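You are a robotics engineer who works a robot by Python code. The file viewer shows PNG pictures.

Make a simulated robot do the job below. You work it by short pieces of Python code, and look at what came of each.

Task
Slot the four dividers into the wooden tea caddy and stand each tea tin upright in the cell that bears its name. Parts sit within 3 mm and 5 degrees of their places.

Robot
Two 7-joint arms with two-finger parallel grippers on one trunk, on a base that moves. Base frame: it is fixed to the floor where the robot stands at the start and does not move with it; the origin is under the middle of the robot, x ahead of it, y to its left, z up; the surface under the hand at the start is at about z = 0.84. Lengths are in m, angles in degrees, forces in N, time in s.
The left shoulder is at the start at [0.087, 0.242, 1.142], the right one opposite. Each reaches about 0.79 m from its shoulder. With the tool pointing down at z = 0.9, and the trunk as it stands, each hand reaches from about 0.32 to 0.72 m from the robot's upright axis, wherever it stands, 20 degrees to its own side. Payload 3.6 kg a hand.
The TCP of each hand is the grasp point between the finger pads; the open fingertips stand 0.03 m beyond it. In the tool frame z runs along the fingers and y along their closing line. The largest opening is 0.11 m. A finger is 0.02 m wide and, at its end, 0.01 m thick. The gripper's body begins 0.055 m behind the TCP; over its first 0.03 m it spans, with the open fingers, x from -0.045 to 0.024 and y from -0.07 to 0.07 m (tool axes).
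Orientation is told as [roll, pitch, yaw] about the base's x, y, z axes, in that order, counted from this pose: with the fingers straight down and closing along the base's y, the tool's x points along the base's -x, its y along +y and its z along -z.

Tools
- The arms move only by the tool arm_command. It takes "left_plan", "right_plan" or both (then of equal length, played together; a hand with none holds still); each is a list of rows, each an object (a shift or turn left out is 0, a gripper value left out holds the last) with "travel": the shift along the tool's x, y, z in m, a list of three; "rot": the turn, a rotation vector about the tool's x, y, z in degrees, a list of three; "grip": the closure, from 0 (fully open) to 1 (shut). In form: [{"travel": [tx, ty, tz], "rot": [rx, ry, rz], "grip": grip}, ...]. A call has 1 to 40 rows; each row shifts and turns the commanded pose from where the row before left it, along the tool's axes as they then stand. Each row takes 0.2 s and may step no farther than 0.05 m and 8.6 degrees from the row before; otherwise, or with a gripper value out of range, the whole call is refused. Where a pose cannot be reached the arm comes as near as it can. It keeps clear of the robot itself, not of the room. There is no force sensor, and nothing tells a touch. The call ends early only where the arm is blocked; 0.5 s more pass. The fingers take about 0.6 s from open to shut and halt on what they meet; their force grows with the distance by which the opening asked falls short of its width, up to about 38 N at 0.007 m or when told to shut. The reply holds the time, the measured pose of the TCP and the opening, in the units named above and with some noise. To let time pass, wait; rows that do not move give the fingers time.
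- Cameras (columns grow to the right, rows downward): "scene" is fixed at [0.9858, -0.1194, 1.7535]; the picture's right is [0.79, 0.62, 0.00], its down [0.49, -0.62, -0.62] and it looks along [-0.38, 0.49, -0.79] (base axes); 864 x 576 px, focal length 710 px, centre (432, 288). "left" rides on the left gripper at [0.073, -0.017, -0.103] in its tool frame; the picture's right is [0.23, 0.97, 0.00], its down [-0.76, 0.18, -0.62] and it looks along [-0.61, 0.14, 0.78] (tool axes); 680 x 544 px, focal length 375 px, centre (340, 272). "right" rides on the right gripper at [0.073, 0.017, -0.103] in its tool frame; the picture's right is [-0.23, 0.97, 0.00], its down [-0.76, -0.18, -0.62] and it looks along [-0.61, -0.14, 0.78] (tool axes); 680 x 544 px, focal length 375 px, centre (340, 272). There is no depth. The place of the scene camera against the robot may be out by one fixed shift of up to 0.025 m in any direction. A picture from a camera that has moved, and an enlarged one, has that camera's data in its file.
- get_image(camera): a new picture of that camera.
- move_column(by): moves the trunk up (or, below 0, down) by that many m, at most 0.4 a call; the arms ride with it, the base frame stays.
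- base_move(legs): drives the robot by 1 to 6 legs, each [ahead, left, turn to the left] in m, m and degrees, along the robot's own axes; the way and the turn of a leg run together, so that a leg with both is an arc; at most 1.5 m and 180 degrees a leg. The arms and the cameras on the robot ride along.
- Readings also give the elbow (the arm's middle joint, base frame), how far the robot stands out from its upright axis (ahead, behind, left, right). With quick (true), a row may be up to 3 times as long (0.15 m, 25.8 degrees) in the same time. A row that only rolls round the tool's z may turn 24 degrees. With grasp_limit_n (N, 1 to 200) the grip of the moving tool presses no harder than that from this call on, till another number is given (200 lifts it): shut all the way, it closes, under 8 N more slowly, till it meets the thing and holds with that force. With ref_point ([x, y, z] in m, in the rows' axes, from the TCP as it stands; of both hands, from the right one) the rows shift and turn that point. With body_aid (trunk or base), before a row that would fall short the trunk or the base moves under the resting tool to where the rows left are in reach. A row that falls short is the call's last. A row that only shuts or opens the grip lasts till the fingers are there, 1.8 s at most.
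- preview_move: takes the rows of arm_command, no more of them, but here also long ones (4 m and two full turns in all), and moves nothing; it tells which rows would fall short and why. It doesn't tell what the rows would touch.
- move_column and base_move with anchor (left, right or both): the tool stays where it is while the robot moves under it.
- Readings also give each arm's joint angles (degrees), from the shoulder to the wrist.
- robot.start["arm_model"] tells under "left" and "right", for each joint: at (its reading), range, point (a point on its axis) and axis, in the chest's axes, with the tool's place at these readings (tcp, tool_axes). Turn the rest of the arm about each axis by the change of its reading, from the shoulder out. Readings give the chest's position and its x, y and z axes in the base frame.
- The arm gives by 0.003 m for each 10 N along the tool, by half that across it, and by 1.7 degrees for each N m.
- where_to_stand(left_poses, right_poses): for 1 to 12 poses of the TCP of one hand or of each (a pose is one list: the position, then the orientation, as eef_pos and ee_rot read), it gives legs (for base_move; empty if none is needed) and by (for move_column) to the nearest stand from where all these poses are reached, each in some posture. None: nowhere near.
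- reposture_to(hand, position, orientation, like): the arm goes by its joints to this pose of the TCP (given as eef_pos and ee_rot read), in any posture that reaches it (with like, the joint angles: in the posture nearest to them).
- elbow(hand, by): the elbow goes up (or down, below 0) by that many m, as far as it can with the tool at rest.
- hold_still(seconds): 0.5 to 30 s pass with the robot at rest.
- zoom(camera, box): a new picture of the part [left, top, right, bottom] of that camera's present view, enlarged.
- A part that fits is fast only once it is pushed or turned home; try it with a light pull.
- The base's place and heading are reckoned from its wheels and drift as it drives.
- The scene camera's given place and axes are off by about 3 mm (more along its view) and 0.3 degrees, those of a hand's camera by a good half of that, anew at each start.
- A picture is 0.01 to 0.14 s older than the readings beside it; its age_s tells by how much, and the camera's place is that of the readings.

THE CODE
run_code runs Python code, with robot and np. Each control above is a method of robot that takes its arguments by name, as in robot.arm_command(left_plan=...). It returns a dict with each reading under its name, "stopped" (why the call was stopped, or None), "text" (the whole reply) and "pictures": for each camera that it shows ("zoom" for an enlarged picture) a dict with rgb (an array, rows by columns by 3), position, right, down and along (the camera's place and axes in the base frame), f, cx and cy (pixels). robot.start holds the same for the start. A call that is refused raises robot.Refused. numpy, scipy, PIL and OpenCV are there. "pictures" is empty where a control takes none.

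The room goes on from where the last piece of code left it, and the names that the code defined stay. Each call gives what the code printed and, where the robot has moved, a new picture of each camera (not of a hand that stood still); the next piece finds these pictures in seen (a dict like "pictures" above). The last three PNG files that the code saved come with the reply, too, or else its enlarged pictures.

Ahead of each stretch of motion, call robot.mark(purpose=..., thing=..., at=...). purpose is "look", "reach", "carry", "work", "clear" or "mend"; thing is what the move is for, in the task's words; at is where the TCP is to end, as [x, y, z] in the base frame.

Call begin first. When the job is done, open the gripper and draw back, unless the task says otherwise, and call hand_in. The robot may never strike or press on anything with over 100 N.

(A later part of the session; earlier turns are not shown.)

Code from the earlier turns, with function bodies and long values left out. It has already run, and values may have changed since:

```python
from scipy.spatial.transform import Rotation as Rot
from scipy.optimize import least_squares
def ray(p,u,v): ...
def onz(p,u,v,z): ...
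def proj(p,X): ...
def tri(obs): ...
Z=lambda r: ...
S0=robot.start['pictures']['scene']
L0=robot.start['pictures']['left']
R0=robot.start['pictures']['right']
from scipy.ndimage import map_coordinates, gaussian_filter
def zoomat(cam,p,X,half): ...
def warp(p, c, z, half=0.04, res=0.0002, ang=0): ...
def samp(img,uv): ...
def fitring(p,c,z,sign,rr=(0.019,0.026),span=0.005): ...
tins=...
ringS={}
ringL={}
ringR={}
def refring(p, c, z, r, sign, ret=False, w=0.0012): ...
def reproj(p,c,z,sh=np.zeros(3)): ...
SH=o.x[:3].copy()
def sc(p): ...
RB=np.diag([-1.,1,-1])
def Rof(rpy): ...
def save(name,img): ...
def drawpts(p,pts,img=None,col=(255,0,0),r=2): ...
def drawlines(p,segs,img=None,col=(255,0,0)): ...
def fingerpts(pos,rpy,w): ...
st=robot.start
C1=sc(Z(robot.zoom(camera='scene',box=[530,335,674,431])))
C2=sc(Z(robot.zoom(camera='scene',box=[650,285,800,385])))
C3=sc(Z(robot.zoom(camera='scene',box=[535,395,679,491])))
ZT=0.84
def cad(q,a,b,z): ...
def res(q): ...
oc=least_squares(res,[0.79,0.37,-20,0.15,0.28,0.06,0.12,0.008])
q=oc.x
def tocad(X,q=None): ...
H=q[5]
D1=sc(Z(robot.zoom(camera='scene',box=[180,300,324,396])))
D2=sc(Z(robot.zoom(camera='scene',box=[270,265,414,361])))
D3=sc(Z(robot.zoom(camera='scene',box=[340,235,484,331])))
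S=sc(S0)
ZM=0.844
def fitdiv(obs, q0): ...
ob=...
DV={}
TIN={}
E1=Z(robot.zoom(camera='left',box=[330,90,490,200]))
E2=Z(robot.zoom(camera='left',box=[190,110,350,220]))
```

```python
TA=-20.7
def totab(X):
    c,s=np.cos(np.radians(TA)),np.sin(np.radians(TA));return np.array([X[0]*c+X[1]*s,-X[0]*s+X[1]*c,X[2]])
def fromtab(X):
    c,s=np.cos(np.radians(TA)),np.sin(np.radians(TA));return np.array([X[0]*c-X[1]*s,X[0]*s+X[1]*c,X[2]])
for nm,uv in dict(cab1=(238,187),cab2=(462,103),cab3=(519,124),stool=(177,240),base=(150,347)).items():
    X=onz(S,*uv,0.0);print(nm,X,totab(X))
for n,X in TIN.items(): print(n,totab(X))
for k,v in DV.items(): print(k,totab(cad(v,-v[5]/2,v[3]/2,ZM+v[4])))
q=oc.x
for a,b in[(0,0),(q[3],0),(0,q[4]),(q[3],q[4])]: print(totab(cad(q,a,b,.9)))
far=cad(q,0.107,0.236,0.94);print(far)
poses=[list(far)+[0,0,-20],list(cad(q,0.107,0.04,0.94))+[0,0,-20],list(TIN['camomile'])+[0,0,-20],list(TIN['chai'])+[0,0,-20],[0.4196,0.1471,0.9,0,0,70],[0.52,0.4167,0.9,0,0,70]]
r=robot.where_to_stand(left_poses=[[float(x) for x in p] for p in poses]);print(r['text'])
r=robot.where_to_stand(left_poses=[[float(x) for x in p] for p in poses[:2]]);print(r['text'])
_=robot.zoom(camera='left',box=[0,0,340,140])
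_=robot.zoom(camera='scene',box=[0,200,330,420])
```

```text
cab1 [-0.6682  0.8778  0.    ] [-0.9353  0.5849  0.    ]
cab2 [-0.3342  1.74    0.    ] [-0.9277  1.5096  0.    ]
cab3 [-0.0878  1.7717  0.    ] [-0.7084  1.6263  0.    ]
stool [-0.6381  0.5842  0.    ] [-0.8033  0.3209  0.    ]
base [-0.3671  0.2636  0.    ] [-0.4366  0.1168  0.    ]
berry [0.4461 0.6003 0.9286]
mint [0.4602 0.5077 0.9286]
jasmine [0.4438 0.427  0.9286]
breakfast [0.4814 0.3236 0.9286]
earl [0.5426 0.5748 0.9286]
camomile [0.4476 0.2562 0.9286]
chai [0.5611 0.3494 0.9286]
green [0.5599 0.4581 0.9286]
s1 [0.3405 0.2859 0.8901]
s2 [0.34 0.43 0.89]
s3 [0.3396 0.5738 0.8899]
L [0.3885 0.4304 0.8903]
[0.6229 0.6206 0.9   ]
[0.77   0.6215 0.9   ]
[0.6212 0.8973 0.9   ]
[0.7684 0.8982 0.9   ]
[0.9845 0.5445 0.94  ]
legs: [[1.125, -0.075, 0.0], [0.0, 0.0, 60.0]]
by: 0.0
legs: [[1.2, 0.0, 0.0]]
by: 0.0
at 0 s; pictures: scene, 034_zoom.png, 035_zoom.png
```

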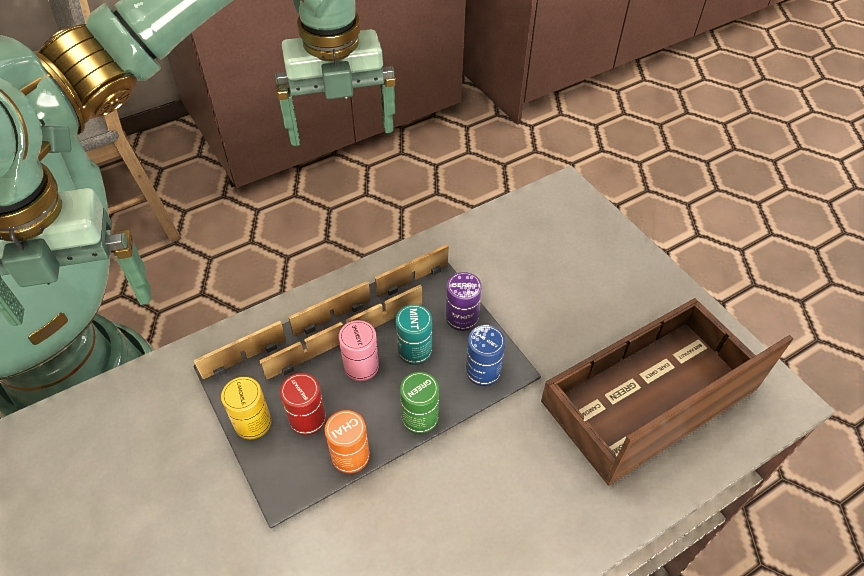

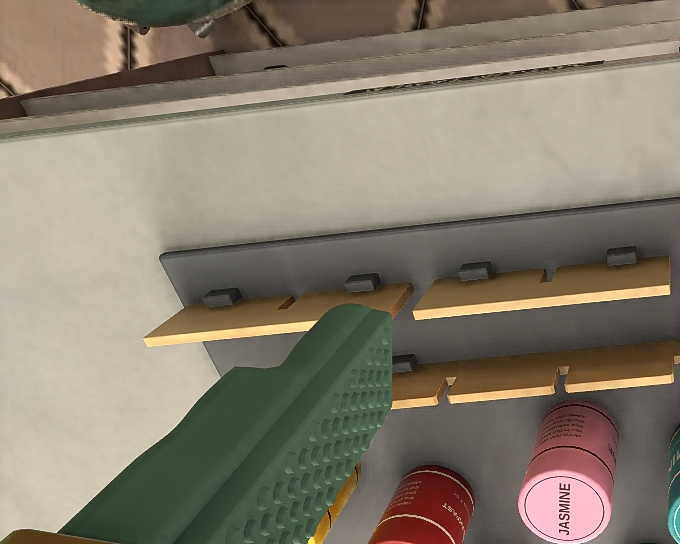

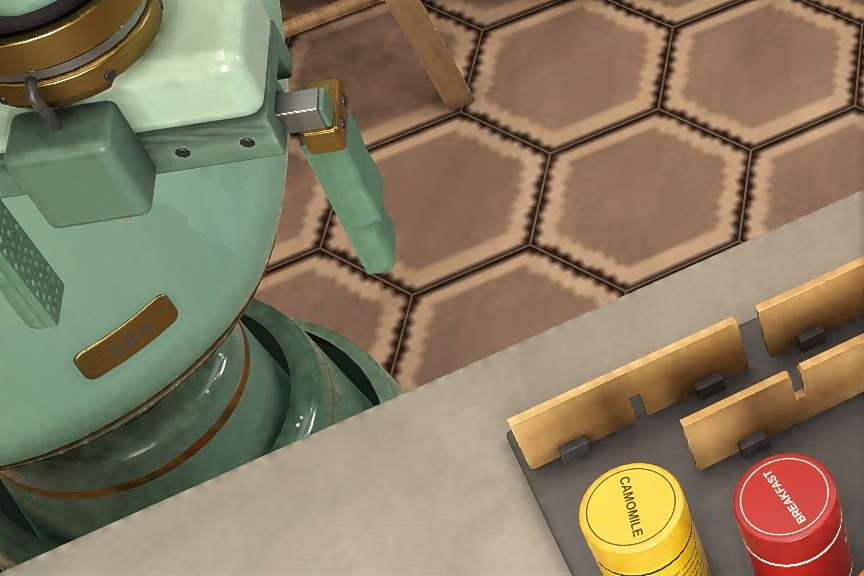

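```python
G1=Z(robot.zoom(camera='left',box=[0,0,150,120]))
G2=Z(robot.zoom(camera='left',box=[300,0,680,200]))
G3=sc(Z(robot.zoom(camera='scene',box=[560,380,854,576])))
for uv in[(39,5),(70,12),(100,13),(122,2)]:
    print(uv,[np.round(onz(L0,*uv,z)[:2],3) for z in(0.0,0.1,0.2,0.3)],[round(np.hypot(*onz(L0,*uv,z)[:2]),3) for z in(0.0,0.1,0.2,0.3)])
for uv in[(0,50),(105,28),(12,50),(340,3),(340,18)]:
    print(uv,[np.round(totab(onz(L0,*uv,z))[:2],3) for z in(0.0,0.2,0.4,0.6,0.8)])
```

```text
(39, 5) [array([ 0.075, -0.368]), array([ 0.099, -0.307]), array([ 0.123, -0.245]), array([ 0.147, -0.184])] [np.float64(0.376), np.float64(0.322), np.float64(0.275), np.float64(0.236)]
(70, 12) [array([ 0.124, -0.305]), array([ 0.144, -0.249]), array([ 0.164, -0.192]), array([ 0.184, -0.136])] [np.float64(0.329), np.float64(0.287), np.float64(0.253), np.float64(0.229)]
(100, 13) [array([ 0.162, -0.232]), array([ 0.179, -0.181]), array([ 0.196, -0.131]), array([ 0.213, -0.08 ])] [np.float64(0.283), np.float64(0.255), np.float64(0.236), np.float64(0.228)]
(122, 2) [array([ 0.171, -0.158]), array([ 0.187, -0.113]), array([ 0.203, -0.069]), array([ 0.22 , -0.024])] [np.float64(0.233), np.float64(0.219), np.float64(0.215), np.float64(0.221)]
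(0, 50) [array([ 0.292, -0.495]), array([ 0.279, -0.335]), array([ 0.266, -0.176]), array([ 0.253, -0.016]), array([0.24 , 0.144])]
(105, 28) [array([ 0.269, -0.163]), array([ 0.259, -0.056]), array([0.25 , 0.051]), array([0.241, 0.159]), array([0.231, 0.266])]
(12, 50) [array([ 0.295, -0.46 ]), array([ 0.282, -0.306]), array([ 0.268, -0.152]), array([0.254, 0.003]), array([0.241, 0.157])]
(340, 3) [array([0.274, 0.506]), array([0.264, 0.507]), array([0.253, 0.508]), array([0.243, 0.51 ]), array([0.233, 0.511])]
(340, 18) [array([0.308, 0.503]), array([0.292, 0.505]), array([0.277, 0.506]), array([0.261, 0.508]), array([0.245, 0.51 ])]
at 0 s; pictures: 037_zoom.png, 038_zoom.png, 039_zoom.png
```

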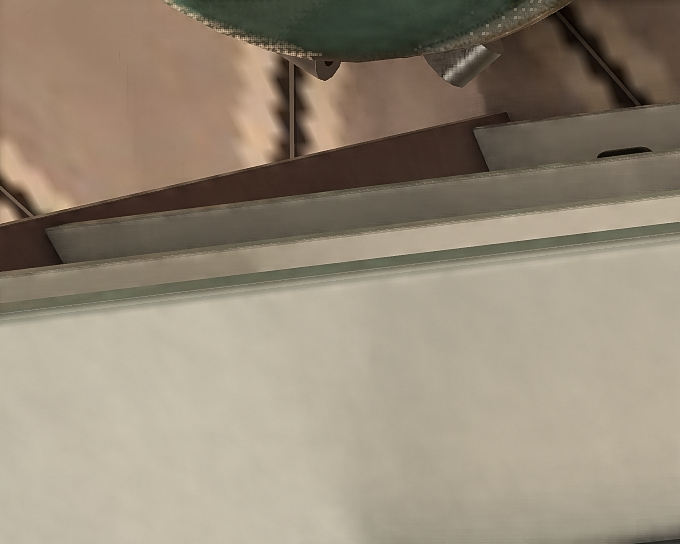

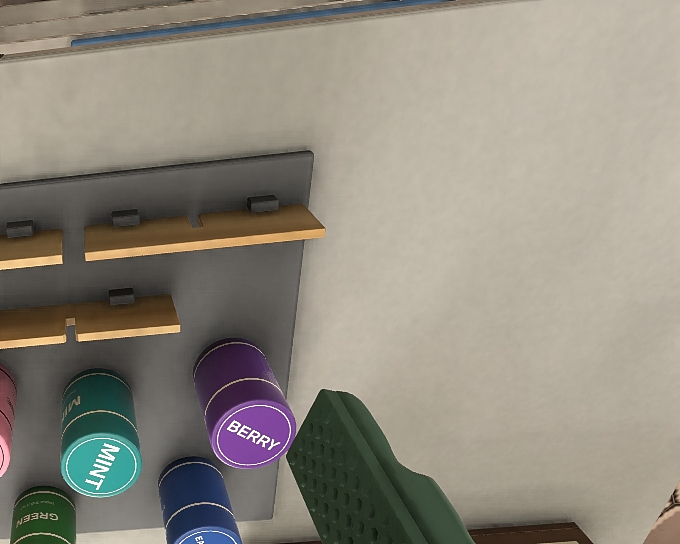

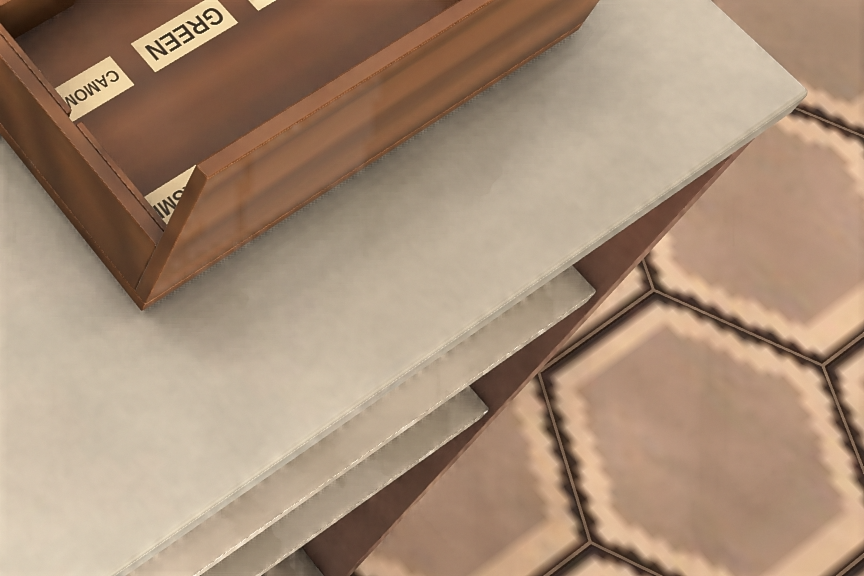

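```python
AM=robot.start['arm_model']
def rodr(a,t):
    K=np.array([[0,-a[2],a[1]],[a[2],0,-a[0]],[-a[1],a[0],0]]);return np.eye(3)+np.sin(t)*K+(1-np.cos(t))*K@K
def fk(h,qd,full=False):
    m=AM[h];R=np.eye(3);t=np.zeros(3);pts=[];axs=[]
    for i in range(7):
        a=np.array(m['axis'][i]);a=a/np.linalg.norm(a);p=np.array(m['point'][i])
        pts.append(R@p+t);axs.append(R@a)
        Ri=rodr(a,np.radians(qd[i]-m['at'][i]));t=t+R@(p-Ri@p);R=R@Ri
    P=R@np.array(m['tcp'])+t;Rt=R@np.array(m['tool_axes']).T
    return (P,Rt,np.array(pts),np.array(axs)) if full else (P,Rt)
CP=np.array(st['chest position']);CR=np.array(st['chest axes']).T
for h in('left','right'):
    P,Rt=fk(h,st[h+'_joint angles']);print(CP+CR@P,st[h+'_eef_pos'],np.abs(CR@Rt-Rof(st[h+'_ee_rot'])).max())
def ik(h,P,R,q0,it=60,w=0.02):
    lo,hi=np.array(AM[h]['range']).T;q=np.array(q0,float);mid=(lo+hi)/2
    for k in range(it):
        p,Rt,pts,axs=fk(h,q,True)
        e=np.r_[P-p,0.3*Rot.from_matrix(R@Rt.T).as_rotvec()]
        J=np.vstack([np.cross(axs,p-pts).T,0.3*axs.T])
        act=np.ones(7)
        for _ in range(2):
            Ja=J*act;Ji=Ja.T@np.linalg.inv(Ja@Ja.T+1e-4*np.eye(6))
            g=-((q-mid)/(hi-lo)*2)**5*w*(k<it-8)
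            dq=Ji@e+(np.eye(7)-Ji@Ja)@(g*act)
            act=act*~(((q>=hi-1e-6)&(dq>0))|((q<=lo+1e-6)&(dq<0)))
        dq=np.degrees(dq);m=np.abs(dq).max()
        if m>12:dq*=12/m
        q=np.clip(q+dq,lo,hi)
    p,Rt=fk(h,q)
    return q,np.linalg.norm(P-p)+0.3*np.linalg.norm(Rot.from_matrix(R@Rt.T).as_rotvec())
def Rz(d): return Rot.from_euler('z',d,degrees=True).as_matrix()
def chestpose(stand,Xt,yaw):
    Rb=Rz(stand[2]);Xr=Rb.T@(np.array(Xt)-np.array([stand[0],stand[1],0]))
    return CR.T@(Xr-CP),CR.T@Rz(yaw-stand[2])@RB
targets=[((0.3885,0.463,0.90),-90),((0.696,0.79,1.03),-90),((0.696,0.79,0.90),-90),((0.34,0.594,0.90),-90),((0.676,0.824,0.9),0),((0.34,0.306,0.90),-90),((0.448,0.256,0.935),-45),((0.561,0.349,0.935),-30),((0.729,0.857,1.05),30),((0.729,0.857,0.935),30),((0.729,0.66,0.935),30)]
def evalstand(stand,verbose=False):
    q=np.array(st['left_joint angles']);worst=0;marg=1e9;out=[]
    for X,y in targets:
        P,R=chestpose(stand,X,y);q,e=ik('left',P,R,q,w=0.1)
        lo,hi=np.array(AM['left']['range']).T;mg=np.minimum(q-lo,hi-q)
        p,Rt,pts,axs=fk('left',q,True);d=np.linalg.norm(pts[5]-pts[1])
        out.append(d);worst=max(worst,e);marg=min(marg,mg.min())
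        if verbose:print(X,y,np.round(q),round(e,4),round(d,3),'elbow',np.round(Rz(stand[2])@(CP+CR@pts[3])+np.r_[stand[:2],0],2))
    return round(worst,4),round(marg,1),round(min(out),3),round(max(out),3)
for hd in(-20,-30,-40,-50):
    for y in(0.50,0.55,0.6,0.65):
        print(hd,y,evalstand((-0.03,y,hd)))
```

```text
[0.4409 0.3745 1.1609] [0.4415, 0.3738, 1.1598] 0.0026347026862060573
[ 0.4499 -0.0078  1.196 ] [0.4516, -0.0096, 1.1949] 0.0018848640556056173
-20 0.5 (np.float64(0.0293), np.float64(0.0), np.float64(0.242), np.float64(0.602))
-20 0.55 (np.float64(0.0155), np.float64(4.2), np.float64(0.263), np.float64(0.603))
-20 0.6 (np.float64(0.0464), np.float64(0.0), np.float64(0.295), np.float64(0.603))
-20 0.65 (np.float64(0.1069), np.float64(0.0), np.float64(0.331), np.float64(0.603))
-30 0.5 (np.float64(0.0541), np.float64(0.0), np.float64(0.242), np.float64(0.602))
-30 0.55 (np.float64(0.0264), np.float64(0.0), np.float64(0.242), np.float64(0.589))
-30 0.6 (np.float64(0.0), np.float64(1.9), np.float64(0.251), np.float64(0.584))
-30 0.65 (np.float64(0.0322), np.float64(0.0), np.float64(0.288), np.float64(0.603))
-40 0.5 (np.float64(0.0949), np.float64(0.0), np.float64(0.242), np.float64(0.591))
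-40 0.55 (np.float64(0.0736), np.float64(0.0), np.float64(0.242), np.float64(0.574))
-40 0.6 (np.float64(0.0398), np.float64(0.0), np.float64(0.242), np.float64(0.56))
-40 0.65 (np.float64(0.0), np.float64(0.4), np.float64(0.244), np.float64(0.584))
-50 0.5 (np.float64(0.1212), np.float64(0.0), np.float64(0.242), np.float64(0.591))
-50 0.55 (np.float64(0.1125), np.float64(0.0), np.float64(0.242), np.float64(0.57))
-50 0.6 (np.float64(0.0859), np.float64(0.0), np.float64(0.242), np.float64(0.553))
-50 0.65 (np.float64(0.0475), np.float64(0.0), np.float64(0.242), np.float64(0.54))
at 0 s; pictures: none, as the robot has not moved
```

```python
from scipy.spatial.transform import Slerp
cur={h:(np.array(st[h+'_eef_pos']),Rof(st[h+'_ee_rot'])) for h in('left','right')}
def rowto(P0,R0_,P1,R1):
    return dict(travel=[float(x) for x in R0_.T@(np.array(P1)-P0)],rot=[float(x) for x in np.degrees(Rot.from_matrix(R0_.T@R1).as_rotvec())])
def prev(h,wps):
    P,R=cur[h];rows=[]
    for P1,yaw in wps:
        R1=Rz(yaw)@RB;rows.append(rowto(P,R,P1,R1));P,R=np.array(P1),R1
    return robot.preview_move(**{h+'_plan':rows})
sh=np.array([0.087,0.242])
for d in(0.56,0.59,0.61,0.64,0.67,0.70):
    a=np.radians(42);X=[sh[0]+d*np.cos(a),sh[1]+d*np.sin(a),0.935]
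    print(d,prev('left',[(X,40)])['text'])
for d in(0.27,0.25,0.23,0.21):
    a=np.radians(-10);X=[sh[0]+d*np.cos(a),sh[1]+d*np.sin(a),0.90]
    print(d,prev('left',[(X,-57)])['text'])
```

```text
0.56 every row is in reach
0.59 every row is in reach
0.61 left hand would fall short: row 1 (row 1: the arm is stretched; short by 0.011 m and 2.0 degrees; the last pose is in reach with the trunk moved by -0.05 m; with body_aid the robot looks for a place from which the rows are in reach)
0.64 left hand would fall short: row 1 (row 1: the arm is stretched; short by 0.05 m and 10.0 degrees; no clear posture reaches the last pose from here; it does with the base 0.071 m ahead and 0.071 to the left; it does with the tool turned by [19.0, -23.0, 0.0] degrees about the base axes; with body_aid the robot looks for a place from which the rows are in reach)
0.67 left hand would fall short: row 1 (row 1: the arm is stretched; short by 0.089 m and 17.0 degrees; no clear posture reaches the last pose from here; it does with the base 0.071 m ahead and 0.071 to the left and the trunk moved by -0.15; with body_aid the robot looks for a place from which the rows are in reach)
0.7 left hand would fall short: row 1 (row 1: the arm is stretched; short by 0.126 m and 23.0 degrees; no clear posture reaches the last pose from here; it does with the base 0.141 m ahead and 0.141 to the left; with body_aid the robot looks for a place from which the rows are in reach)
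0.27 every row is in reach
0.25 every row is in reach
0.23 left hand would fall short: row 1 (row 1: joint 4 at its end (1 is at the shoulder); short by 0.033 m and 2.0 degrees; the last pose is in reach with the trunk moved by 0.05 m; with body_aid the robot looks for a place from which the rows are in reach)
0.21 left hand would fall short: row 1 (row 1: joint 4 at its end (1 is at the shoulder); short by 0.082 m and 5.0 degrees; the last pose is in reach with the trunk moved by 0.05 m; with body_aid the robot looks for a place from which the rows are in reach)
at 0 s; pictures: scene
```

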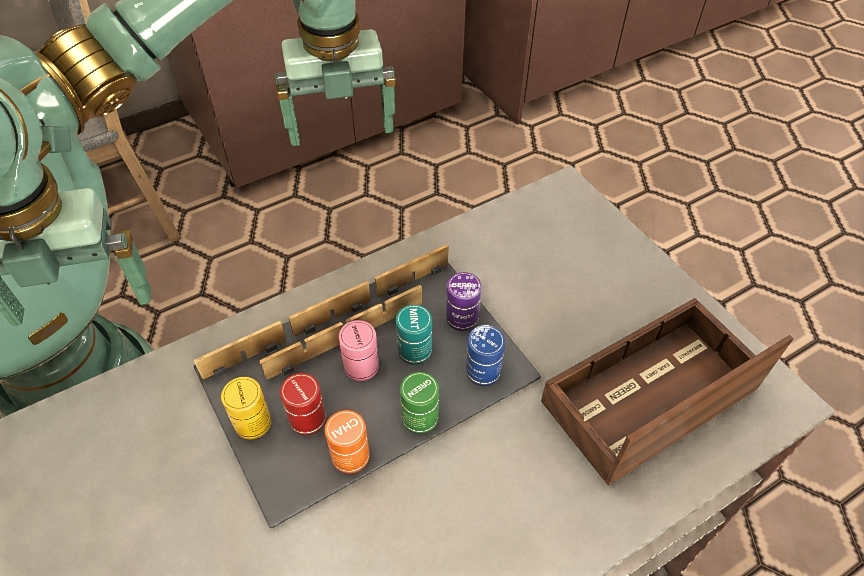

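```python
allT=targets
targets=[((0.3885,0.463,0.90),-90),((0.696,0.79,1.03),-90),((0.696,0.79,0.90),-90),((0.34,0.594,0.96),-90),((0.34,0.594,0.90),-90),((0.676,0.824,0.9),0),((0.34,0.306,0.90),-90)]
print(evalstand((-0.04,0.58,-24),True))
d=fromtab([-0.04,0.58,0])[:2];th=np.radians(-44.8)
V=np.array([[np.sin(th),-(1-np.cos(th))],[1-np.cos(th),np.sin(th)]])/th
tw=np.linalg.solve(V,d);print(d,tw)
endtcp=Rz(-44.8)@np.array(st['left_eef_pos'])+np.r_[d,0]
robot.mark(purpose='reach',thing='long divider',at=[float(x) for x in endtcp])
r=robot.base_move(legs=[[float(tw[0]),float(tw[1]),-44.8]]);print(r['text'])
```

```text
(0.3885, 0.463, 0.9) -90 [100.  25. -98. 109. 116. -98.  48.] 0.0 0.397 elbow [0.45 0.74 1.13]
(0.696, 0.79, 1.03) -90 [ 106.   51.  -82.   52.  130. -127.  -20.] 0.0 0.565 elbow [0.43 0.88 1.17]
(0.696, 0.79, 0.9) -90 [  86.   51.  -71.   54.  114. -110.  -30.] 0.0 0.562 elbow [0.42 0.89 1.1 ]
(0.34, 0.594, 0.96) -90 [ 106.   48.  -94.  139.  126. -106.   58.] 0.0 0.266 elbow [0.43 0.87 1.16]
(0.34, 0.594, 0.9) -90 [  95.   48.  -97.  138.  112. -103.   57.] 0.0 0.271 elbow [0.43 0.87 1.12]
(0.676, 0.824, 0.9) 0 [  88.   59.  -79.   62.  118. -105.   60.] 0.0 0.544 elbow [0.41 0.93 1.11]
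(0.34, 0.306, 0.9) -90 [  91.   -5.  -88.   77.  116. -110.   52.] 0.0 0.506 elbow [0.39 0.59 1.09]
(np.float64(0.0), np.float64(5.1), np.float64(0.266), np.float64(0.565))
[0.1676 0.5567] [-0.0587  0.5936]
time: 4.3
left_eef_pos: [0.7447, 0.5093, 1.1592]
left_ee_rot: [0.0, 0.0, -83.7]
left_gripper_width: 0.1099
left_joint angles: [153.0, 62.7, -118.6, 99.5, 163.9, -132.7, 43.9]
left_elbow: [0.667, 0.7742, 1.2651]
right_eef_pos: [0.4817, 0.2307, 1.1954]
right_ee_rot: [0.0, 0.1, -83.9]
right_gripper_width: 0.11
right_joint angles: [141.6, 9.8, -100.0, 80.3, -89.2, 116.8, -111.2]
right_elbow: [0.2089, 0.1353, 1.3424]
trunk travel left (down, up): [-0.259, 0.504]
robot x, y, heading: [0.1667, 0.5535, -44.4]
stands out: [0.508, 0.295, 0.58, 0.333]
chest position: [0.2149, 0.5061, 1.1459]
chest axes: [[0.699, -0.6901, -0.1876], [0.7026, 0.7116, 0.0004], [0.1332, -0.1321, 0.9822]]
at 4 s; pictures: scene, right, left
```

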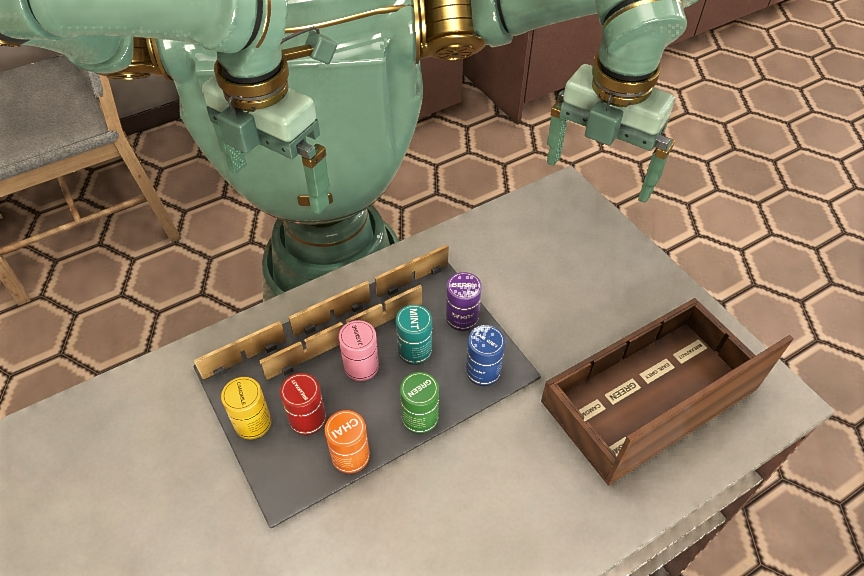

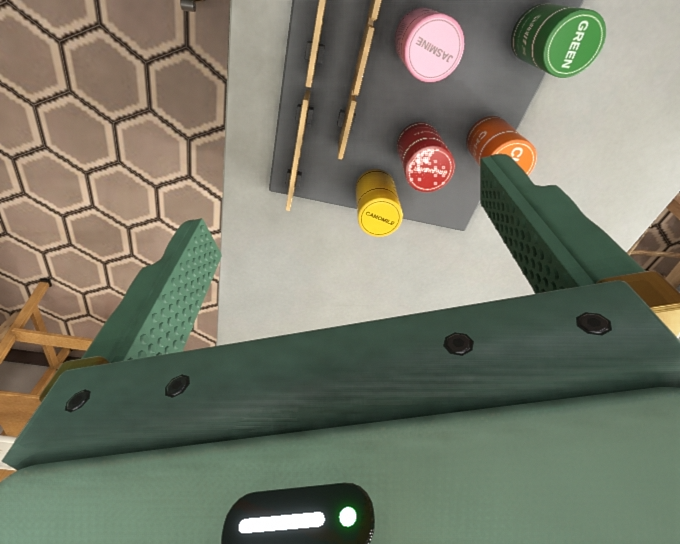

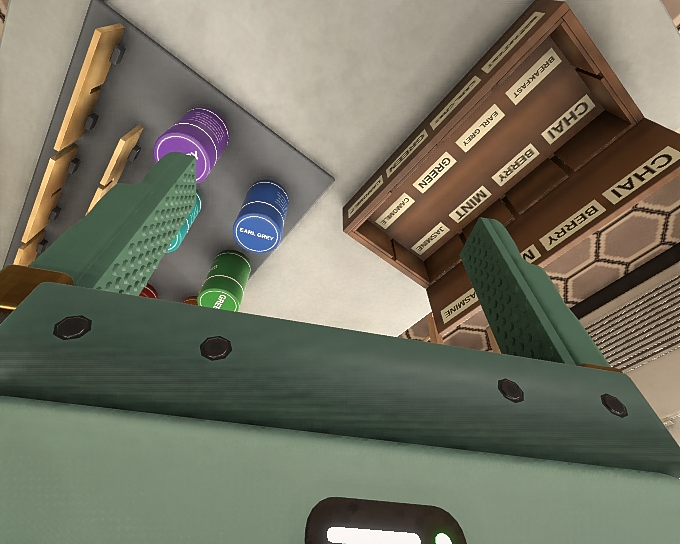

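```python
st1=r
L1=seen['left'];R1=seen['right']
print(seen['scene']['position'],seen['scene']['along'])
F1=Z(robot.zoom(camera='left',box=[330,110,530,270]))
F2=Z(robot.zoom(camera='left',box=[460,0,680,176]))
F3=Z(robot.zoom(camera='right',box=[230,0,500,216]))
```

```text
[ 0.9858 -0.1194  1.7535] [-0.3829  0.4858 -0.7858]
at 4 s; pictures: 053_zoom.png, 054_zoom.png, 055_zoom.png
```

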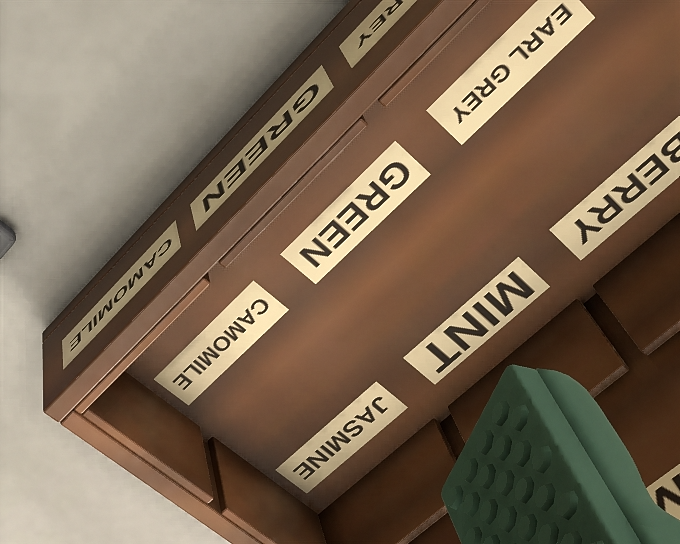

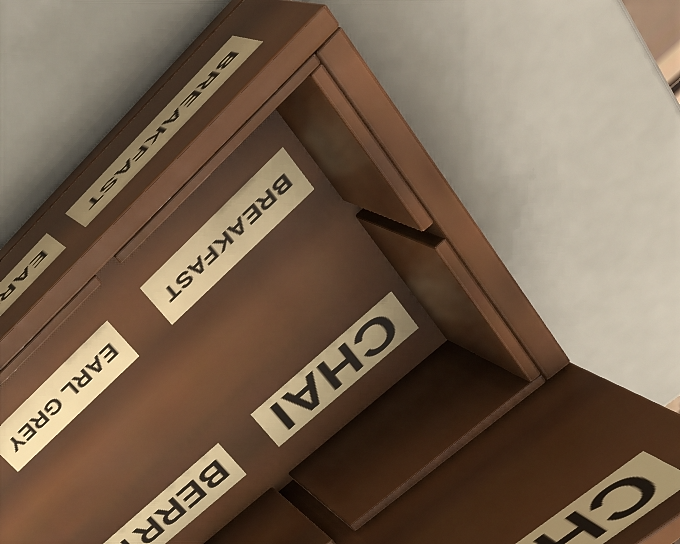

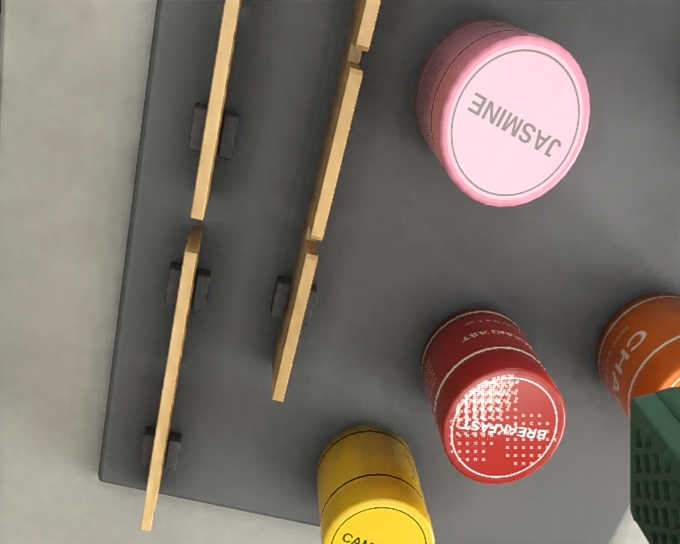

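```python
def gray(p,s=0.8): return gaussian_filter(p['rgb'].astype(float).mean(2),s)
def fitedge(g,a,b,pol,rng=7,n=24,t0=0.12,t1=0.88,minstr=4):
    # edge from a to b (pixels); pol=+1: brighter on the left-hand normal side (nx=-dy,ny=dx)
    a=np.array(a,float);b=np.array(b,float);d=(b-a)/np.linalg.norm(b-a);nn=np.array([-d[1],d[0]])
    ts=np.linspace(t0,t1,n);s=np.arange(-rng,rng+.01,.25)
    P=a+np.outer(ts,b-a);uv=P[:,None,:]+s[None,:,None]*nn
    v=samp(g,uv);gr=np.gradient(v,axis=1)*4;gr=gr*pol if pol else np.abs(gr)
    k=gr.argmax(1);m=gr.max(1);off=[]
    for i in range(n):
        w=np.clip(gr[i]-0.5*m[i],0,None)*(np.abs(s-s[k[i]])<3);off.append((w*s).sum()/(w.sum()+1e-9))
    off=np.array(off);ok=(m>minstr)&(P[:,0]>2)&(P[:,1]>2)&(P[:,0]<g.shape[1]-2)&(P[:,1]<g.shape[0]-2)
    if ok.sum()<5: return None
    o=least_squares(lambda q:q[0]+q[1]*(ts[ok]-.5)-off[ok],[np.median(off[ok]),0],loss='cauchy',f_scale=0.4)
    return a+nn*(o.x[0]-.5*o.x[1]),b+nn*(o.x[0]+.5*o.x[1]),np.median(np.abs(o.fun))
def isect(e,f):
    t=np.linalg.solve(np.array([e[1]-e[0],f[0]-f[1]]).T,f[0]-e[0]);return e[0]+t[0]*(e[1]-e[0])
def quad(p,uv,rng=5):
    g=gray(p);uv=np.array(uv,float)
    ar=np.cross(np.r_[uv[1]-uv[0],0],np.r_[uv[2]-uv[1],0])[2]
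    for it in range(2):
        E=[fitedge(g,uv[i],uv[(i+1)%4],np.sign(ar),rng if it==0 else 2) for i in range(4)]
        uv=np.array([isect(E[i-1],E[i]) for i in range(4)])
    return uv,max(e[2] for e in E)
# corners in order (a0,b0),(a0,b1),(a1,b1),(a1,b0)
OBS=[]  # (view, picture, point name, u, v, sigma_px)
def addlabel(view,p,row,i,uv):
    uv,e=quad(p,uv);print(view,row,i,round(e,2),np.round(uv.ravel(),1))
    for k in range(4): OBS.append((view,p,('lab',row,i,k),uv[k][0],uv[k][1],0.7))
C4=sc(Z(robot.zoom(camera='scene',box=[595,335,739,431])))
def labpts(q,row,i,zf=0.846):
    a0=0.041+0.066*row;b0=0.0152+0.0652*i
    return np.array([cad(q,a,b,zf) for a,b in[(a0,b0),(a0,b0+.0524),(a0+.018,b0+.0524),(a0+.018,b0)]])
for i in(1,2,3): addlabel('S',C4,0,i,proj(C4,labpts(oc.x,0,i)))
addlabel('L1',F1,0,0,[(154,379),(254,280),(289,310),(189,406)])
addlabel('L1',F1,0,1,[(280,254),(395,141),(431,175),(314,286)])
addlabel('L1',F1,1,0,[(275,468),(377,381),(408,408),(306,493)])
addlabel('L1',F1,1,1,[(403,359),(518,257),(550,287),(434,385)])
addlabel('L1',F2,0,3,[(140,289),(283,147),(314,189),(171,325)])
addlabel('L1',F2,1,3,[(250,414),(393,292),(419,327),(277,447)])
def addring(view,p,n,c,sig=0.7):
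    u,v=proj(p,c);OBS.append((view,p,('tin',n),u,v,sig))
for n,(p,c,r_) in ringS.items(): 
    u,v=proj(p,c);OBS.append(('S',sc(p),('tin',n),u,v,0.7))
for n,(p,c,r_) in ringL.items(): addring('L0',p,n,c)
for n,(p,c,r_) in ringR.items(): addring('R0',p,n,c)
def findring(cam,view,p0,n,uv,half=46,z=0.9286):
    X=onz(p0,*uv,z);p=zoomat(cam,p0,X,half)
    q_,s_=fitring(p,X,z,tins[n][2],rr=(0.021,0.022),span=0.003)
    c,r_,e,k=refring(p,q_,z,q_[2],tins[n][2]);print(view,n,c,round(r_,5),round(e,3),k,'vs',(c-TIN[n])[:2]);addring(view,p,n,c)
findring('left','L1',L1,'earl',(257,234))
for n,uv in dict(jasmine=(435,47),green=(577,41),camomile=(380,217),breakfast=(429,169)).items(): findring('right','R1',R1,n,uv)
save('a.png',drawpts(F3,[cad(v,-a*v[5],b*v[3],ZM+v[4]) for v in DV.values() for a in(0,1) for b in(0,1)]))
```

```text
S 0 1 0.06 [ 57.  359.5 225.2 260.4 276.3 316.7 107.2 417.8]
S 0 2 0.06 [266.  236.3 427.6 141.2 479.4 195.2 317.3 292.2]
S 0 3 0.06 [466.7 118.  621.7  26.7 674.2  78.6 518.7 171.8]
L1 0 0 0.06 [153.5 379.3 253.5 280.6 289.1 309.8 188.6 405.6]
L1 0 1 0.08 [280.1 254.4 395.2 140.7 431.  174.4 315.7 284.4]
L1 1 0 0.06 [275.1 470.  376.3 381.3 408.1 407.6 306.9 493.6]
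L1 1 1 0.07 [402.9 357.9 518.5 256.6 550.2 286.6 434.8 384.8]
L1 0 3 0.06 [139.8 288.  282.9 147.  314.5 189.1 172.1 325. ]
L1 1 3 0.04 [250.5 414.6 391.3 291.1 418.9 327.9 278.9 447. ]
L1 earl [0.711  0.3474 0.9286] 0.02149 0.013 120 vs [0.0003 0.0014]
R1 jasmine [0.5652 0.2434 0.9286] 0.0214 0.009 120 vs [-0.0009  0.0009]
R1 green [0.6837 0.2323 0.9286] 0.02137 0.012 120 vs [-0.0019  0.0017]
R1 camomile [0.51   0.0829 0.9286] 0.02139 0.014 120 vs [0.0007 0.0015]
R1 breakfast [0.5645 0.1341 0.9286] 0.02139 0.016 120 vs [-0.0002  0.0015]
at 4 s; pictures: a.png
```

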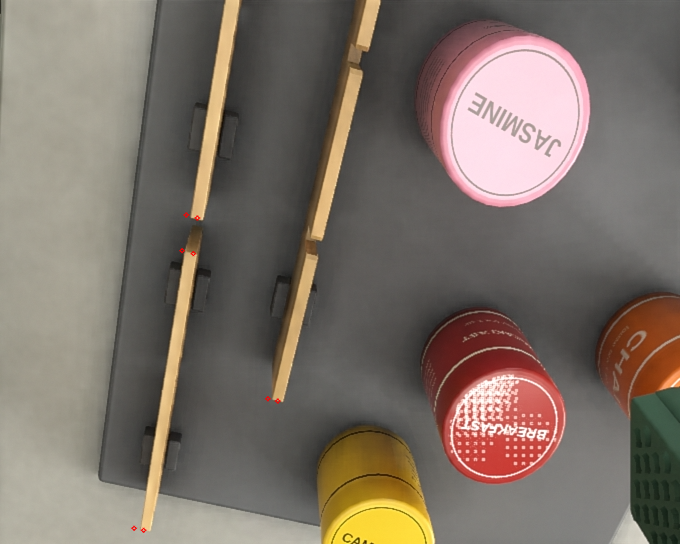

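```python
for k,v in ob.items():
    for p,uv,abc in v: OBS.append(('S',p,('div',k)+abc,uv[0],uv[1],1.3))
for p,view,k,uv,abc in [(E1,'L0','s3',(74,256),(1,0,1)),(E1,'L0','s3',(76,275),(0,0,1)),(E1,'L0','s3',(645,198),(1,1,1)),(E1,'L0','s3',(645,219),(0,1,1)),(E1,'L0','L',(300,428),(1,1,1)),(E1,'L0','L',(301,444),(0,1,1)),
   (E2,'L0','s2',(69,231),(1,0,1)),(E2,'L0','s2',(75,250),(0,0,1)),(E2,'L0','s2',(616,177),(1,1,1)),(E2,'L0','s2',(616,197),(0,1,1)),
   (F3,'R1','s1',(141,529),(1,0,1)),(F3,'R1','s1',(151,530),(0,0,1)),(F3,'R1','L',(272,400),(1,0,1)),(F3,'R1','L',(283,401),(0,0,1)),(F3,'R1','s2',(191,218),(1,0,1)),(F3,'R1','s2',(204,219),(0,0,1))]:
    OBS.append((view,p,('div',k)+abc,uv[0],uv[1],1.3))
# caddy points: ('cad', a-index, b-index, z-index)
for p,view,uv,nm in [(C1,'S',(66,399),('0','0','T')),(C1,'S',(95,279),('0','0','H')),(C2,'S',(260,72),('0','L','H')),(C2,'S',(805,286),('Dt','L','B')),(C2,'S',(828,308),('D','L','B')),
   (C3,'S',(443,545),('D','0','T')),(C3,'S',(552,247),('Dt','0','B')),(C3,'S',(575,273),('D','0','B')),
   (F1,'L1',(43,411),('0','0','H')),(F2,'L1',(326,6),('0','L','H')),(F1,'L1',(43,333),('0','0','T')),
   (C1,'S',(162,295),('i','i','H')),(C2,'S',(261,120),('i','Li','H')),(F2,'L1',(312,73),('i','Li','H')),(F2,'L1',(530,381),('Di','Li','H')),
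   (C2,'S',(430,285),('m-','Li','H')),(C2,'S',(450,302),('m+','Li','H')),(F2,'L1',(421,231),('m-','Li','H')),(F2,'L1',(434,247),('m+','Li','H')),
   (C3,'S',(296,137),('m-','i','H')),(C3,'S',(316,159),('m+','i','H')),
   (C1,'S',(365,177),('i','0-','H')),(C1,'S',(387,164),('i','0+','H')),(C1,'S',(581,54),('i','1-','H')),(C1,'S',(602,42),('i','1+','H')),(C2,'S',(65,228),('i','2-','H')),(C2,'S',(84,216),('i','2+','H'))]:
    OBS.append((view,p,('cad',)+nm,uv[0],uv[1],1.5))
PAR={}
def par(n,v,s=None): PAR[n]=[np.atleast_1d(np.array(v,float)),np.atleast_1d(np.array(v,float)),None if s is None else np.atleast_1d(np.array(s,float))]
par('S',np.zeros(6),[.01]*3+[.3]*3);par('drift0',np.zeros(3),[.004,.004,.3])
for h in'LR':par('mount'+h,np.zeros(6),[.0015]*3+[.15]*3)
VIEWS={}
def addview(v,stand=1): VIEWS[v]=stand;par('v'+v,np.zeros(6),[.0004]*3+[.07]*3)
addview('L0',0);addview('R0',0);addview('L1');addview('R1')
for n in TIN:par('t'+n,TIN[n][:2])
par('ztin',0.9286);par('cad',oc.x[:3]);par('cdim',[.1471,.2767,.0547,.132,.007,.0105,.0065,.0652,0.84,0.846])
par('lab',[.041,.066,.018,.0152,.0652,.0524])
for k,v in DV.items():par('d'+k,v[:3])
par('ddim',[.1306,.2617,.046,.0046,.844])
def point(nm,G):
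    if nm[0]=='tin':return np.r_[G['t'+nm[1]],G['ztin']]
    if nm[0]=='lab':
        a0,da,wa,b0,db,wb=G['lab'];_,row,i,k=nm
        return cad(G['cad'],a0+da*row+wa*(k>=2),b0+db*i+wb*(k in(1,2)),G['cdim'][9])
    if nm[0]=='div':
        ls,ll,h,t,zm=G['ddim'];_,k,a,b,c=nm
        return cad(G['d'+k],-a*t,b*(ll if k=='L' else ls),zm+c*h)
    if nm[0]=='cad':
        D,L,H,HB,t,ti,w,pt,zt,zf=G['cdim']
        a={'0':0,'D':D,'Dt':D-t,'i':ti,'Di':D-ti,'m-':D/2-w/2,'m+':D/2+w/2}[nm[1]]
        b={'0':0,'L':L,'i':ti,'Li':L-ti}.get(nm[2])
        if b is None:b=L/2+(int(nm[2][0])-1)*pt+(w/2 if nm[2][1]=='+' else -w/2)
        return cad(G['cad'],a,b,zt+{'T':0,'H':H,'B':HB}[nm[3]])
def adj(p,view,G):
    A=np.array([p['right'],p['down'],p['along']],float).T;o=np.array(p['position'],float)
    U,_,Vt=np.linalg.svd(A);A=U@Vt
    if view=='S':
        d=G['S'];o=o+d[:3];A=A@Rot.from_rotvec(d[3:],degrees=True).as_matrix()
    else:
        d=G['mount'+view[0]]+G.get('v'+view,0);o=o+A@d[:3];A=A@Rot.from_rotvec(d[3:],degrees=True).as_matrix()
        if VIEWS.get(view,1)==0:
            d=G['drift0'];R=Rz(d[2]);c=np.array([0.6,0.3,0]);o=R@(o-c)+c+np.r_[d[:2],0];A=R@A
    q=dict(p);q.update(position=o,right=A[:,0],down=A[:,1],along=A[:,2]);return q
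def BA(verbose=True):
    global G
    keys=list(PAR);x0=np.concatenate([PAR[k][0] for k in keys])
    def un(x):
        G={};i=0
        for k in keys:n=len(PAR[k][0]);G[k]=x[i:i+n];i+=n
        return G
    def res(x):
        G=un(x);cache={};out=[]
        for view,p,nm,u,v,s in OBS:
            if id(p) not in cache:cache[id(p)]=adj(p,view,G)
            out.append((proj(cache[id(p)],point(nm,G))-[u,v])/s)
        for k in keys:
            if PAR[k][2] is not None:out.append((G[k]-PAR[k][1])/PAR[k][2])
        return np.concatenate(out)
    o=least_squares(res,x0,loss='soft_l1',x_scale='jac',max_nfev=25);G=un(o.x)
    sd=un(np.sqrt(np.diag(np.linalg.pinv(o.jac.T@o.jac))))
    for k in keys:
        PAR[k][0]=G[k].copy()
        if verbose:print(k,G[k],'+-',sd[k])
    f=o.fun[:2*len(OBS)].reshape(-1,2);print('rms',np.sqrt((f**2).mean()))
    for ob_,e in zip(OBS,f):
        if np.abs(e).max()>2.5:print('  big',ob_[0],ob_[2],e)
BA()
```

```text
S [-0.0006 -0.0017 -0.0016  0.0615  0.1042 -0.358 ] +- [0.003  0.0036 0.003  0.0975 0.0966 0.1001]
drift0 [-0.0002 -0.0001  0.2506] +- [0.0016 0.0016 0.0888]
mountL [-0.0004 -0.001   0.0004  0.0328  0.0677  0.0915] +- [0.0014 0.0016 0.0012 0.0934 0.1011 0.108 ]
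mountR [ 0.0005  0.0007 -0.0006  0.005  -0.0008  0.0461] +- [0.0014 0.0014 0.0013 0.1243 0.1119 0.113 ]
vL0 [ 0.0001 -0.0002  0.0002  0.0209  0.0242  0.0021] +- [0.0004 0.0004 0.0004 0.0636 0.0648 0.0625]
vR0 [-0.0001  0.0001  0.     -0.0179 -0.0024 -0.008 ] +- [0.0004 0.0004 0.0004 0.0682 0.0633 0.0637]
vL1 [-0.0001  0.0001 -0.0002 -0.0133 -0.0095  0.0152] +- [0.0004 0.0004 0.0004 0.0623 0.0622 0.0645]
vR1 [ 0.0001 -0.     -0.      0.0191  0.0022  0.0181] +- [0.0004 0.0004 0.0004 0.0667 0.0636 0.0643]
tberry [0.6292 0.4049] +- [0.0013 0.0014]
tmint [0.6101 0.3129] +- [0.0013 0.0015]
tjasmine [0.5667 0.2428] +- [0.0013 0.0017]
tbreakfast [0.5659 0.1326] +- [0.0014 0.0021]
tearl [0.7107 0.3473] +- [0.0014 0.0014]
tcamomile [0.5109 0.0811] +- [0.0016 0.0024]
tchai [0.6495 0.1289] +- [0.0014 0.0021]
tgreen [0.6862 0.2315] +- [0.0014 0.0017]
ztin [0.9265] +- [0.0025]
cad [  0.8023   0.3617 -20.0771] +- [0.0016 0.0014 0.1229]
cdim [0.1471 0.278  0.0543 0.132  0.0067 0.0104 0.0066 0.0655 0.839  0.8471] +- [0.0009 0.0016 0.0007 0.0011 0.0003 0.0002 0.0003 0.0004 0.003  0.0029]
lab [0.0418 0.0654 0.0182 0.0146 0.0654 0.0524] +- [0.0003 0.0004 0.0001 0.0002 0.0004 0.0003]
ds1 [  0.402   0.084 -20.361] +- [0.0019 0.0024 0.1925]
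ds2 [  0.4515   0.2191 -20.2835] +- [0.0017 0.0018 0.1668]
ds3 [  0.501    0.3541 -20.1813] +- [0.0015 0.0014 0.1673]
dL [  0.4742   0.1412 -20.219 ] +- [0.0016 0.0021 0.1402]
ddim [0.1306 0.2615 0.046  0.0046 0.8439] +- [0.0008 0.0015 0.0004 0.0001 0.0029]
rms 0.4993311888967624
at 4 s; pictures: none, as the robot has not moved
```

```python
TA=-20.2
def yawR(y): return Rz(y)@RB
def yawof(R): 
    M=R@RB;return np.degrees(np.arctan2(M[1,0],M[0,0]))
last=st1
cmd={h:[np.array(st1[h+'_eef_pos']),Rof(st1[h+'_ee_rot']),0.0] for h in('left','right')}
def mkpath(P0,y0,wps,vmax=0.22,acc=0.45,wmax=40.):
    # wps: dicts p, yaw, r (corner radius), v (speed limit on the leg to it), g (grip reached there)
    P=[np.r_[P0,y0]]+[None]*len(wps)
    for i,w in enumerate(wps):P[i+1]=np.r_[w['p'],w.get('yaw',P[i][3])]
    pts=[np.r_[P[0],0]];n=len(wps)
    ln=lambda a,b:max(np.linalg.norm((a-b)[:3]),1e-6)
    for i in range(1,n+1):
        a,b=np.r_[P[i-1],i-1],np.r_[P[i],i]
        if i<n:
            c=np.r_[P[i+1],i+1];r=wps[i-1].get('r',0.03)
            f1=min(r/ln(a,b),.5 if i>1 else .95);f2=min(r/ln(b,c),.5 if i<n-1 else .95)
            s=b+(a-b)*f1;e=b+(c-b)*f2
            pts+=list(np.linspace(pts[-1],s,40)[1:])
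            t=np.linspace(0,1,30)[1:,None];pts+=list((1-t)**2*s+2*t*(1-t)*b+t*t*e)
        else:pts+=list(np.linspace(pts[-1],b,40)[1:])
    pts=np.array(pts);d=np.diff(pts,axis=0)
    ds=np.maximum(np.maximum(np.linalg.norm(d[:,:3],axis=1),np.abs(d[:,3])*vmax/wmax),1e-7)
    vl=np.array([min(vmax,wps[min(max(int(np.ceil(u-1e-9))-1,0),n-1)].get('v',vmax)) for u in pts[:,4]]);vl[0]=min(vl[0],0.02);vl[-1]=min(vl[-1],0.01)
    for i in range(1,len(vl)):vl[i]=min(vl[i],np.sqrt(vl[i-1]**2+2*acc*ds[i-1]))
    for i in range(len(vl)-2,-1,-1):vl[i]=min(vl[i],np.sqrt(vl[i+1]**2+2*acc*ds[i]))
    T=np.r_[0,np.cumsum(ds/(0.5*(vl[1:]+vl[:-1])))]
    return pts,T
def mkrows(h,wps,N=None,**kw):
    P,R,g=cmd[h];y0=yawof(R)
    wps=[dict(w) for w in wps]
    for w in wps:
        if 'yaw' in w:y0=y0+360*round((w['yaw']-y0)/360);break
    pts,T=mkpath(P,y0,wps,**kw)
    n=max(1,int(np.ceil(T[-1]/0.2)));n=n if N is None else max(n,N)
    ts=np.linspace(0,T[-1],n+1)[1:];Q=np.stack([np.interp(ts,T,pts[:,k]) for k in range(5)],1)
    gs=[g]
    for w in wps:gs.append(w.get('g',gs[-1]))
    rows=[]
    for q in Q:
        R1=yawR(q[3]);row=rowto(P,R,q[:3],R1);P,R=q[:3],R1
        if any('g' in w for w in wps):row['grip']=float(gs[min(max(int(np.ceil(q[4]-1e-6)),1),len(wps))])
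        rows.append(row)
    return rows,[P,R,gs[-1]]
def report(r,h='left'):
    P=np.array(r[h+'_eef_pos']);e=np.degrees(Rot.from_matrix(Rof(r[h+'_ee_rot'])@cmd[h][1].T).as_rotvec())
    print(h,'t',r['time'],'stopped',r['stopped'],'pos',P,'err mm',np.round((P-cmd[h][0])*1000,1),'rot',r[h+'_ee_rot'],'err',np.round(e,2),'w',r[h+'_gripper_width'],'q',r[h+'_joint angles'],'chest',r['chest position'],'base',r['robot x, y, heading'])
def go(wps,purpose=None,thing=None,h='left',dry=False,tail=[],**kw):
    global last
    lim=kw.pop('grasp_limit_n',None)
    rows,end=mkrows(h,wps,**kw);rows=rows+tail
    pv=robot.preview_move(**{h+'_plan':rows})['text']
    if dry or 'every row is in reach' not in pv:
        print(len(rows),'rows;',pv);return None
    if purpose:robot.mark(purpose=purpose,thing=thing,at=[float(x) for x in end[0]])
    r=robot.arm_command(**{h+'_plan':rows},**({} if lim is None else {'grasp_limit_n':lim}))
    for t in tail:end[2]=t.get('grip',end[2])
    cmd[h]=end;last=r;report(r,h)
    if r['stopped']:print(r['text'])
    return r
def gw(w): return 1-w/0.11
def divpt(k,off,z):
    ls,ll,hh,t,zm=G['ddim'];return cad(G['d'+k],-t/2,(ll if k=='L' else ls)/2+off,z)
bx,by,bh=last['robot x, y, heading']
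rp=Rz(bh)@np.array([0.28,-0.42,1.17])+[bx,by,0]
wl=[dict(p=divpt('L',0.0327,1.03),yaw=G['dL'][2]-90,r=0.08,g=gw(0.02)),dict(p=divpt('L',0.0327,0.965))]
wr=[dict(p=Rz(bh)@np.array([0.42,-0.27,1.18])+[bx,by,0],yaw=bh-39-30,r=0.15),dict(p=rp,yaw=bh-39-55)]
rl,el=mkrows('left',wl);rr,er=mkrows('right',wr);N=max(len(rl),len(rr));rl,el=mkrows('left',wl,N=N);rr,er=mkrows('right',wr,N=N)
print(N,el[0],er[0]);print(robot.preview_move(left_plan=rl,right_plan=rr)['text'])
print(np.round([np.linalg.norm(x['travel']) for x in rl],3))
```

```text
13 [0.5285 0.2954 0.965 ] [0.0729 0.0575 1.17  ]
right hand would fall short: row 11, 12, 13 (row 11: joint 1, 6 at its end (1 is at the shoulder); short by 0.015 m and 2.0 degrees; another posture of the arm reaches the last pose; with body_aid the robot looks for a place from which the rows are in reach)
[0.01  0.022 0.033 0.036 0.036 0.036 0.036 0.036 0.036 0.036 0.032 0.02
 0.008]
at 4 s; pictures: scene
```

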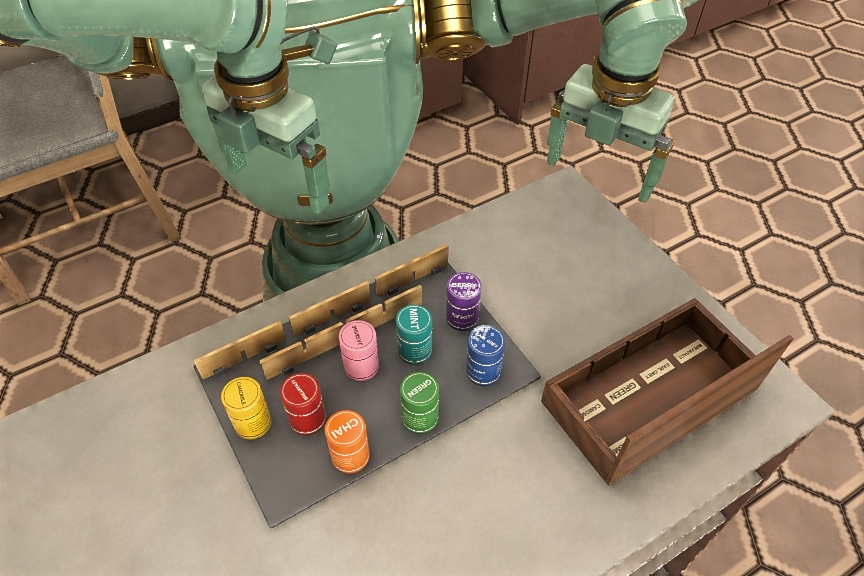

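```python
rp=Rz(bh)@np.array([0.33,-0.45,1.08])+[bx,by,0]
wr=[dict(p=Rz(bh)@np.array([0.44,-0.27,1.15])+[bx,by,0],yaw=bh-39-15,r=0.15),dict(p=rp,yaw=bh-39-30)]
rl,el=mkrows('left',wl);rr,er=mkrows('right',wr);N=max(len(rl),len(rr));rl,el=mkrows('left',wl,N=N);rr,er=mkrows('right',wr,N=N)
pv=robot.preview_move(left_plan=rl,right_plan=rr)['text'];print(N,pv)
if 'every row is in reach' in pv:
    robot.mark(purpose='reach',thing='long divider',at=[float(x) for x in el[0]])
    last=robot.arm_command(left_plan=rl,right_plan=rr);cmd['left']=el;cmd['right']=er
    report(last);report(last,'right');print(last['text'])
```

```text
14 every row is in reach
left t 7.7 stopped None pos [0.5267 0.2969 0.9661] err mm [-1.8  1.5  1.1] rot [0.0, -0.1, -110.3] err [-0.09  0.03 -0.08] w 0.0201 q [117.0, 24.4, -106.5, 110.4, 127.8, -90.7, 43.7] chest [0.2143, 0.507, 1.1478] base [0.1665, 0.5534, -44.4]
right t 7.7 stopped None pos [0.0879 0.0013 1.0802] err mm [0.3 0.2 0.2] rot [-0.1, 0.0, -113.2] err [0.04 0.09 0.2 ] w 0.11 q [156.2, 94.7, -116.8, 121.3, -146.3, 157.9, -149.5] chest [0.2143, 0.507, 1.1478] base [0.1665, 0.5534, -44.4]
time: 7.7
left_eef_pos: [0.5267, 0.2969, 0.9661]
left_ee_rot: [0.0, -0.1, -110.3]
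left_gripper_width: 0.0201
left_joint angles: [117.0, 24.4, -106.5, 110.4, 127.8, -90.7, 43.7]
left_elbow: [0.6741, 0.5369, 1.2192]
right_eef_pos: [0.0879, 0.0013, 1.0802]
right_ee_rot: [-0.1, 0.0, -113.2]
right_gripper_width: 0.11
right_joint angles: [156.2, 94.7, -116.8, 121.3, -146.3, 157.9, -149.5]
right_elbow: [-0.1548, 0.0903, 1.1364]
left joints allow a turn about the tool's z of: [260.0, -170.0]
right joints allow a turn about the tool's z of: [320.0, -20.0]
trunk travel left (down, up): [-0.259, 0.504]
robot x, y, heading: [0.1665, 0.5534, -44.4]
stands out: [0.498, 0.295, 0.409, 0.619]
chest position: [0.2143, 0.507, 1.1478]
chest axes: [[0.6995, -0.6903, -0.1848], [0.7024, 0.7118, 0.0001], [0.1315, -0.1299, 0.9828]]
at 8 s; pictures: scene, right, left
```

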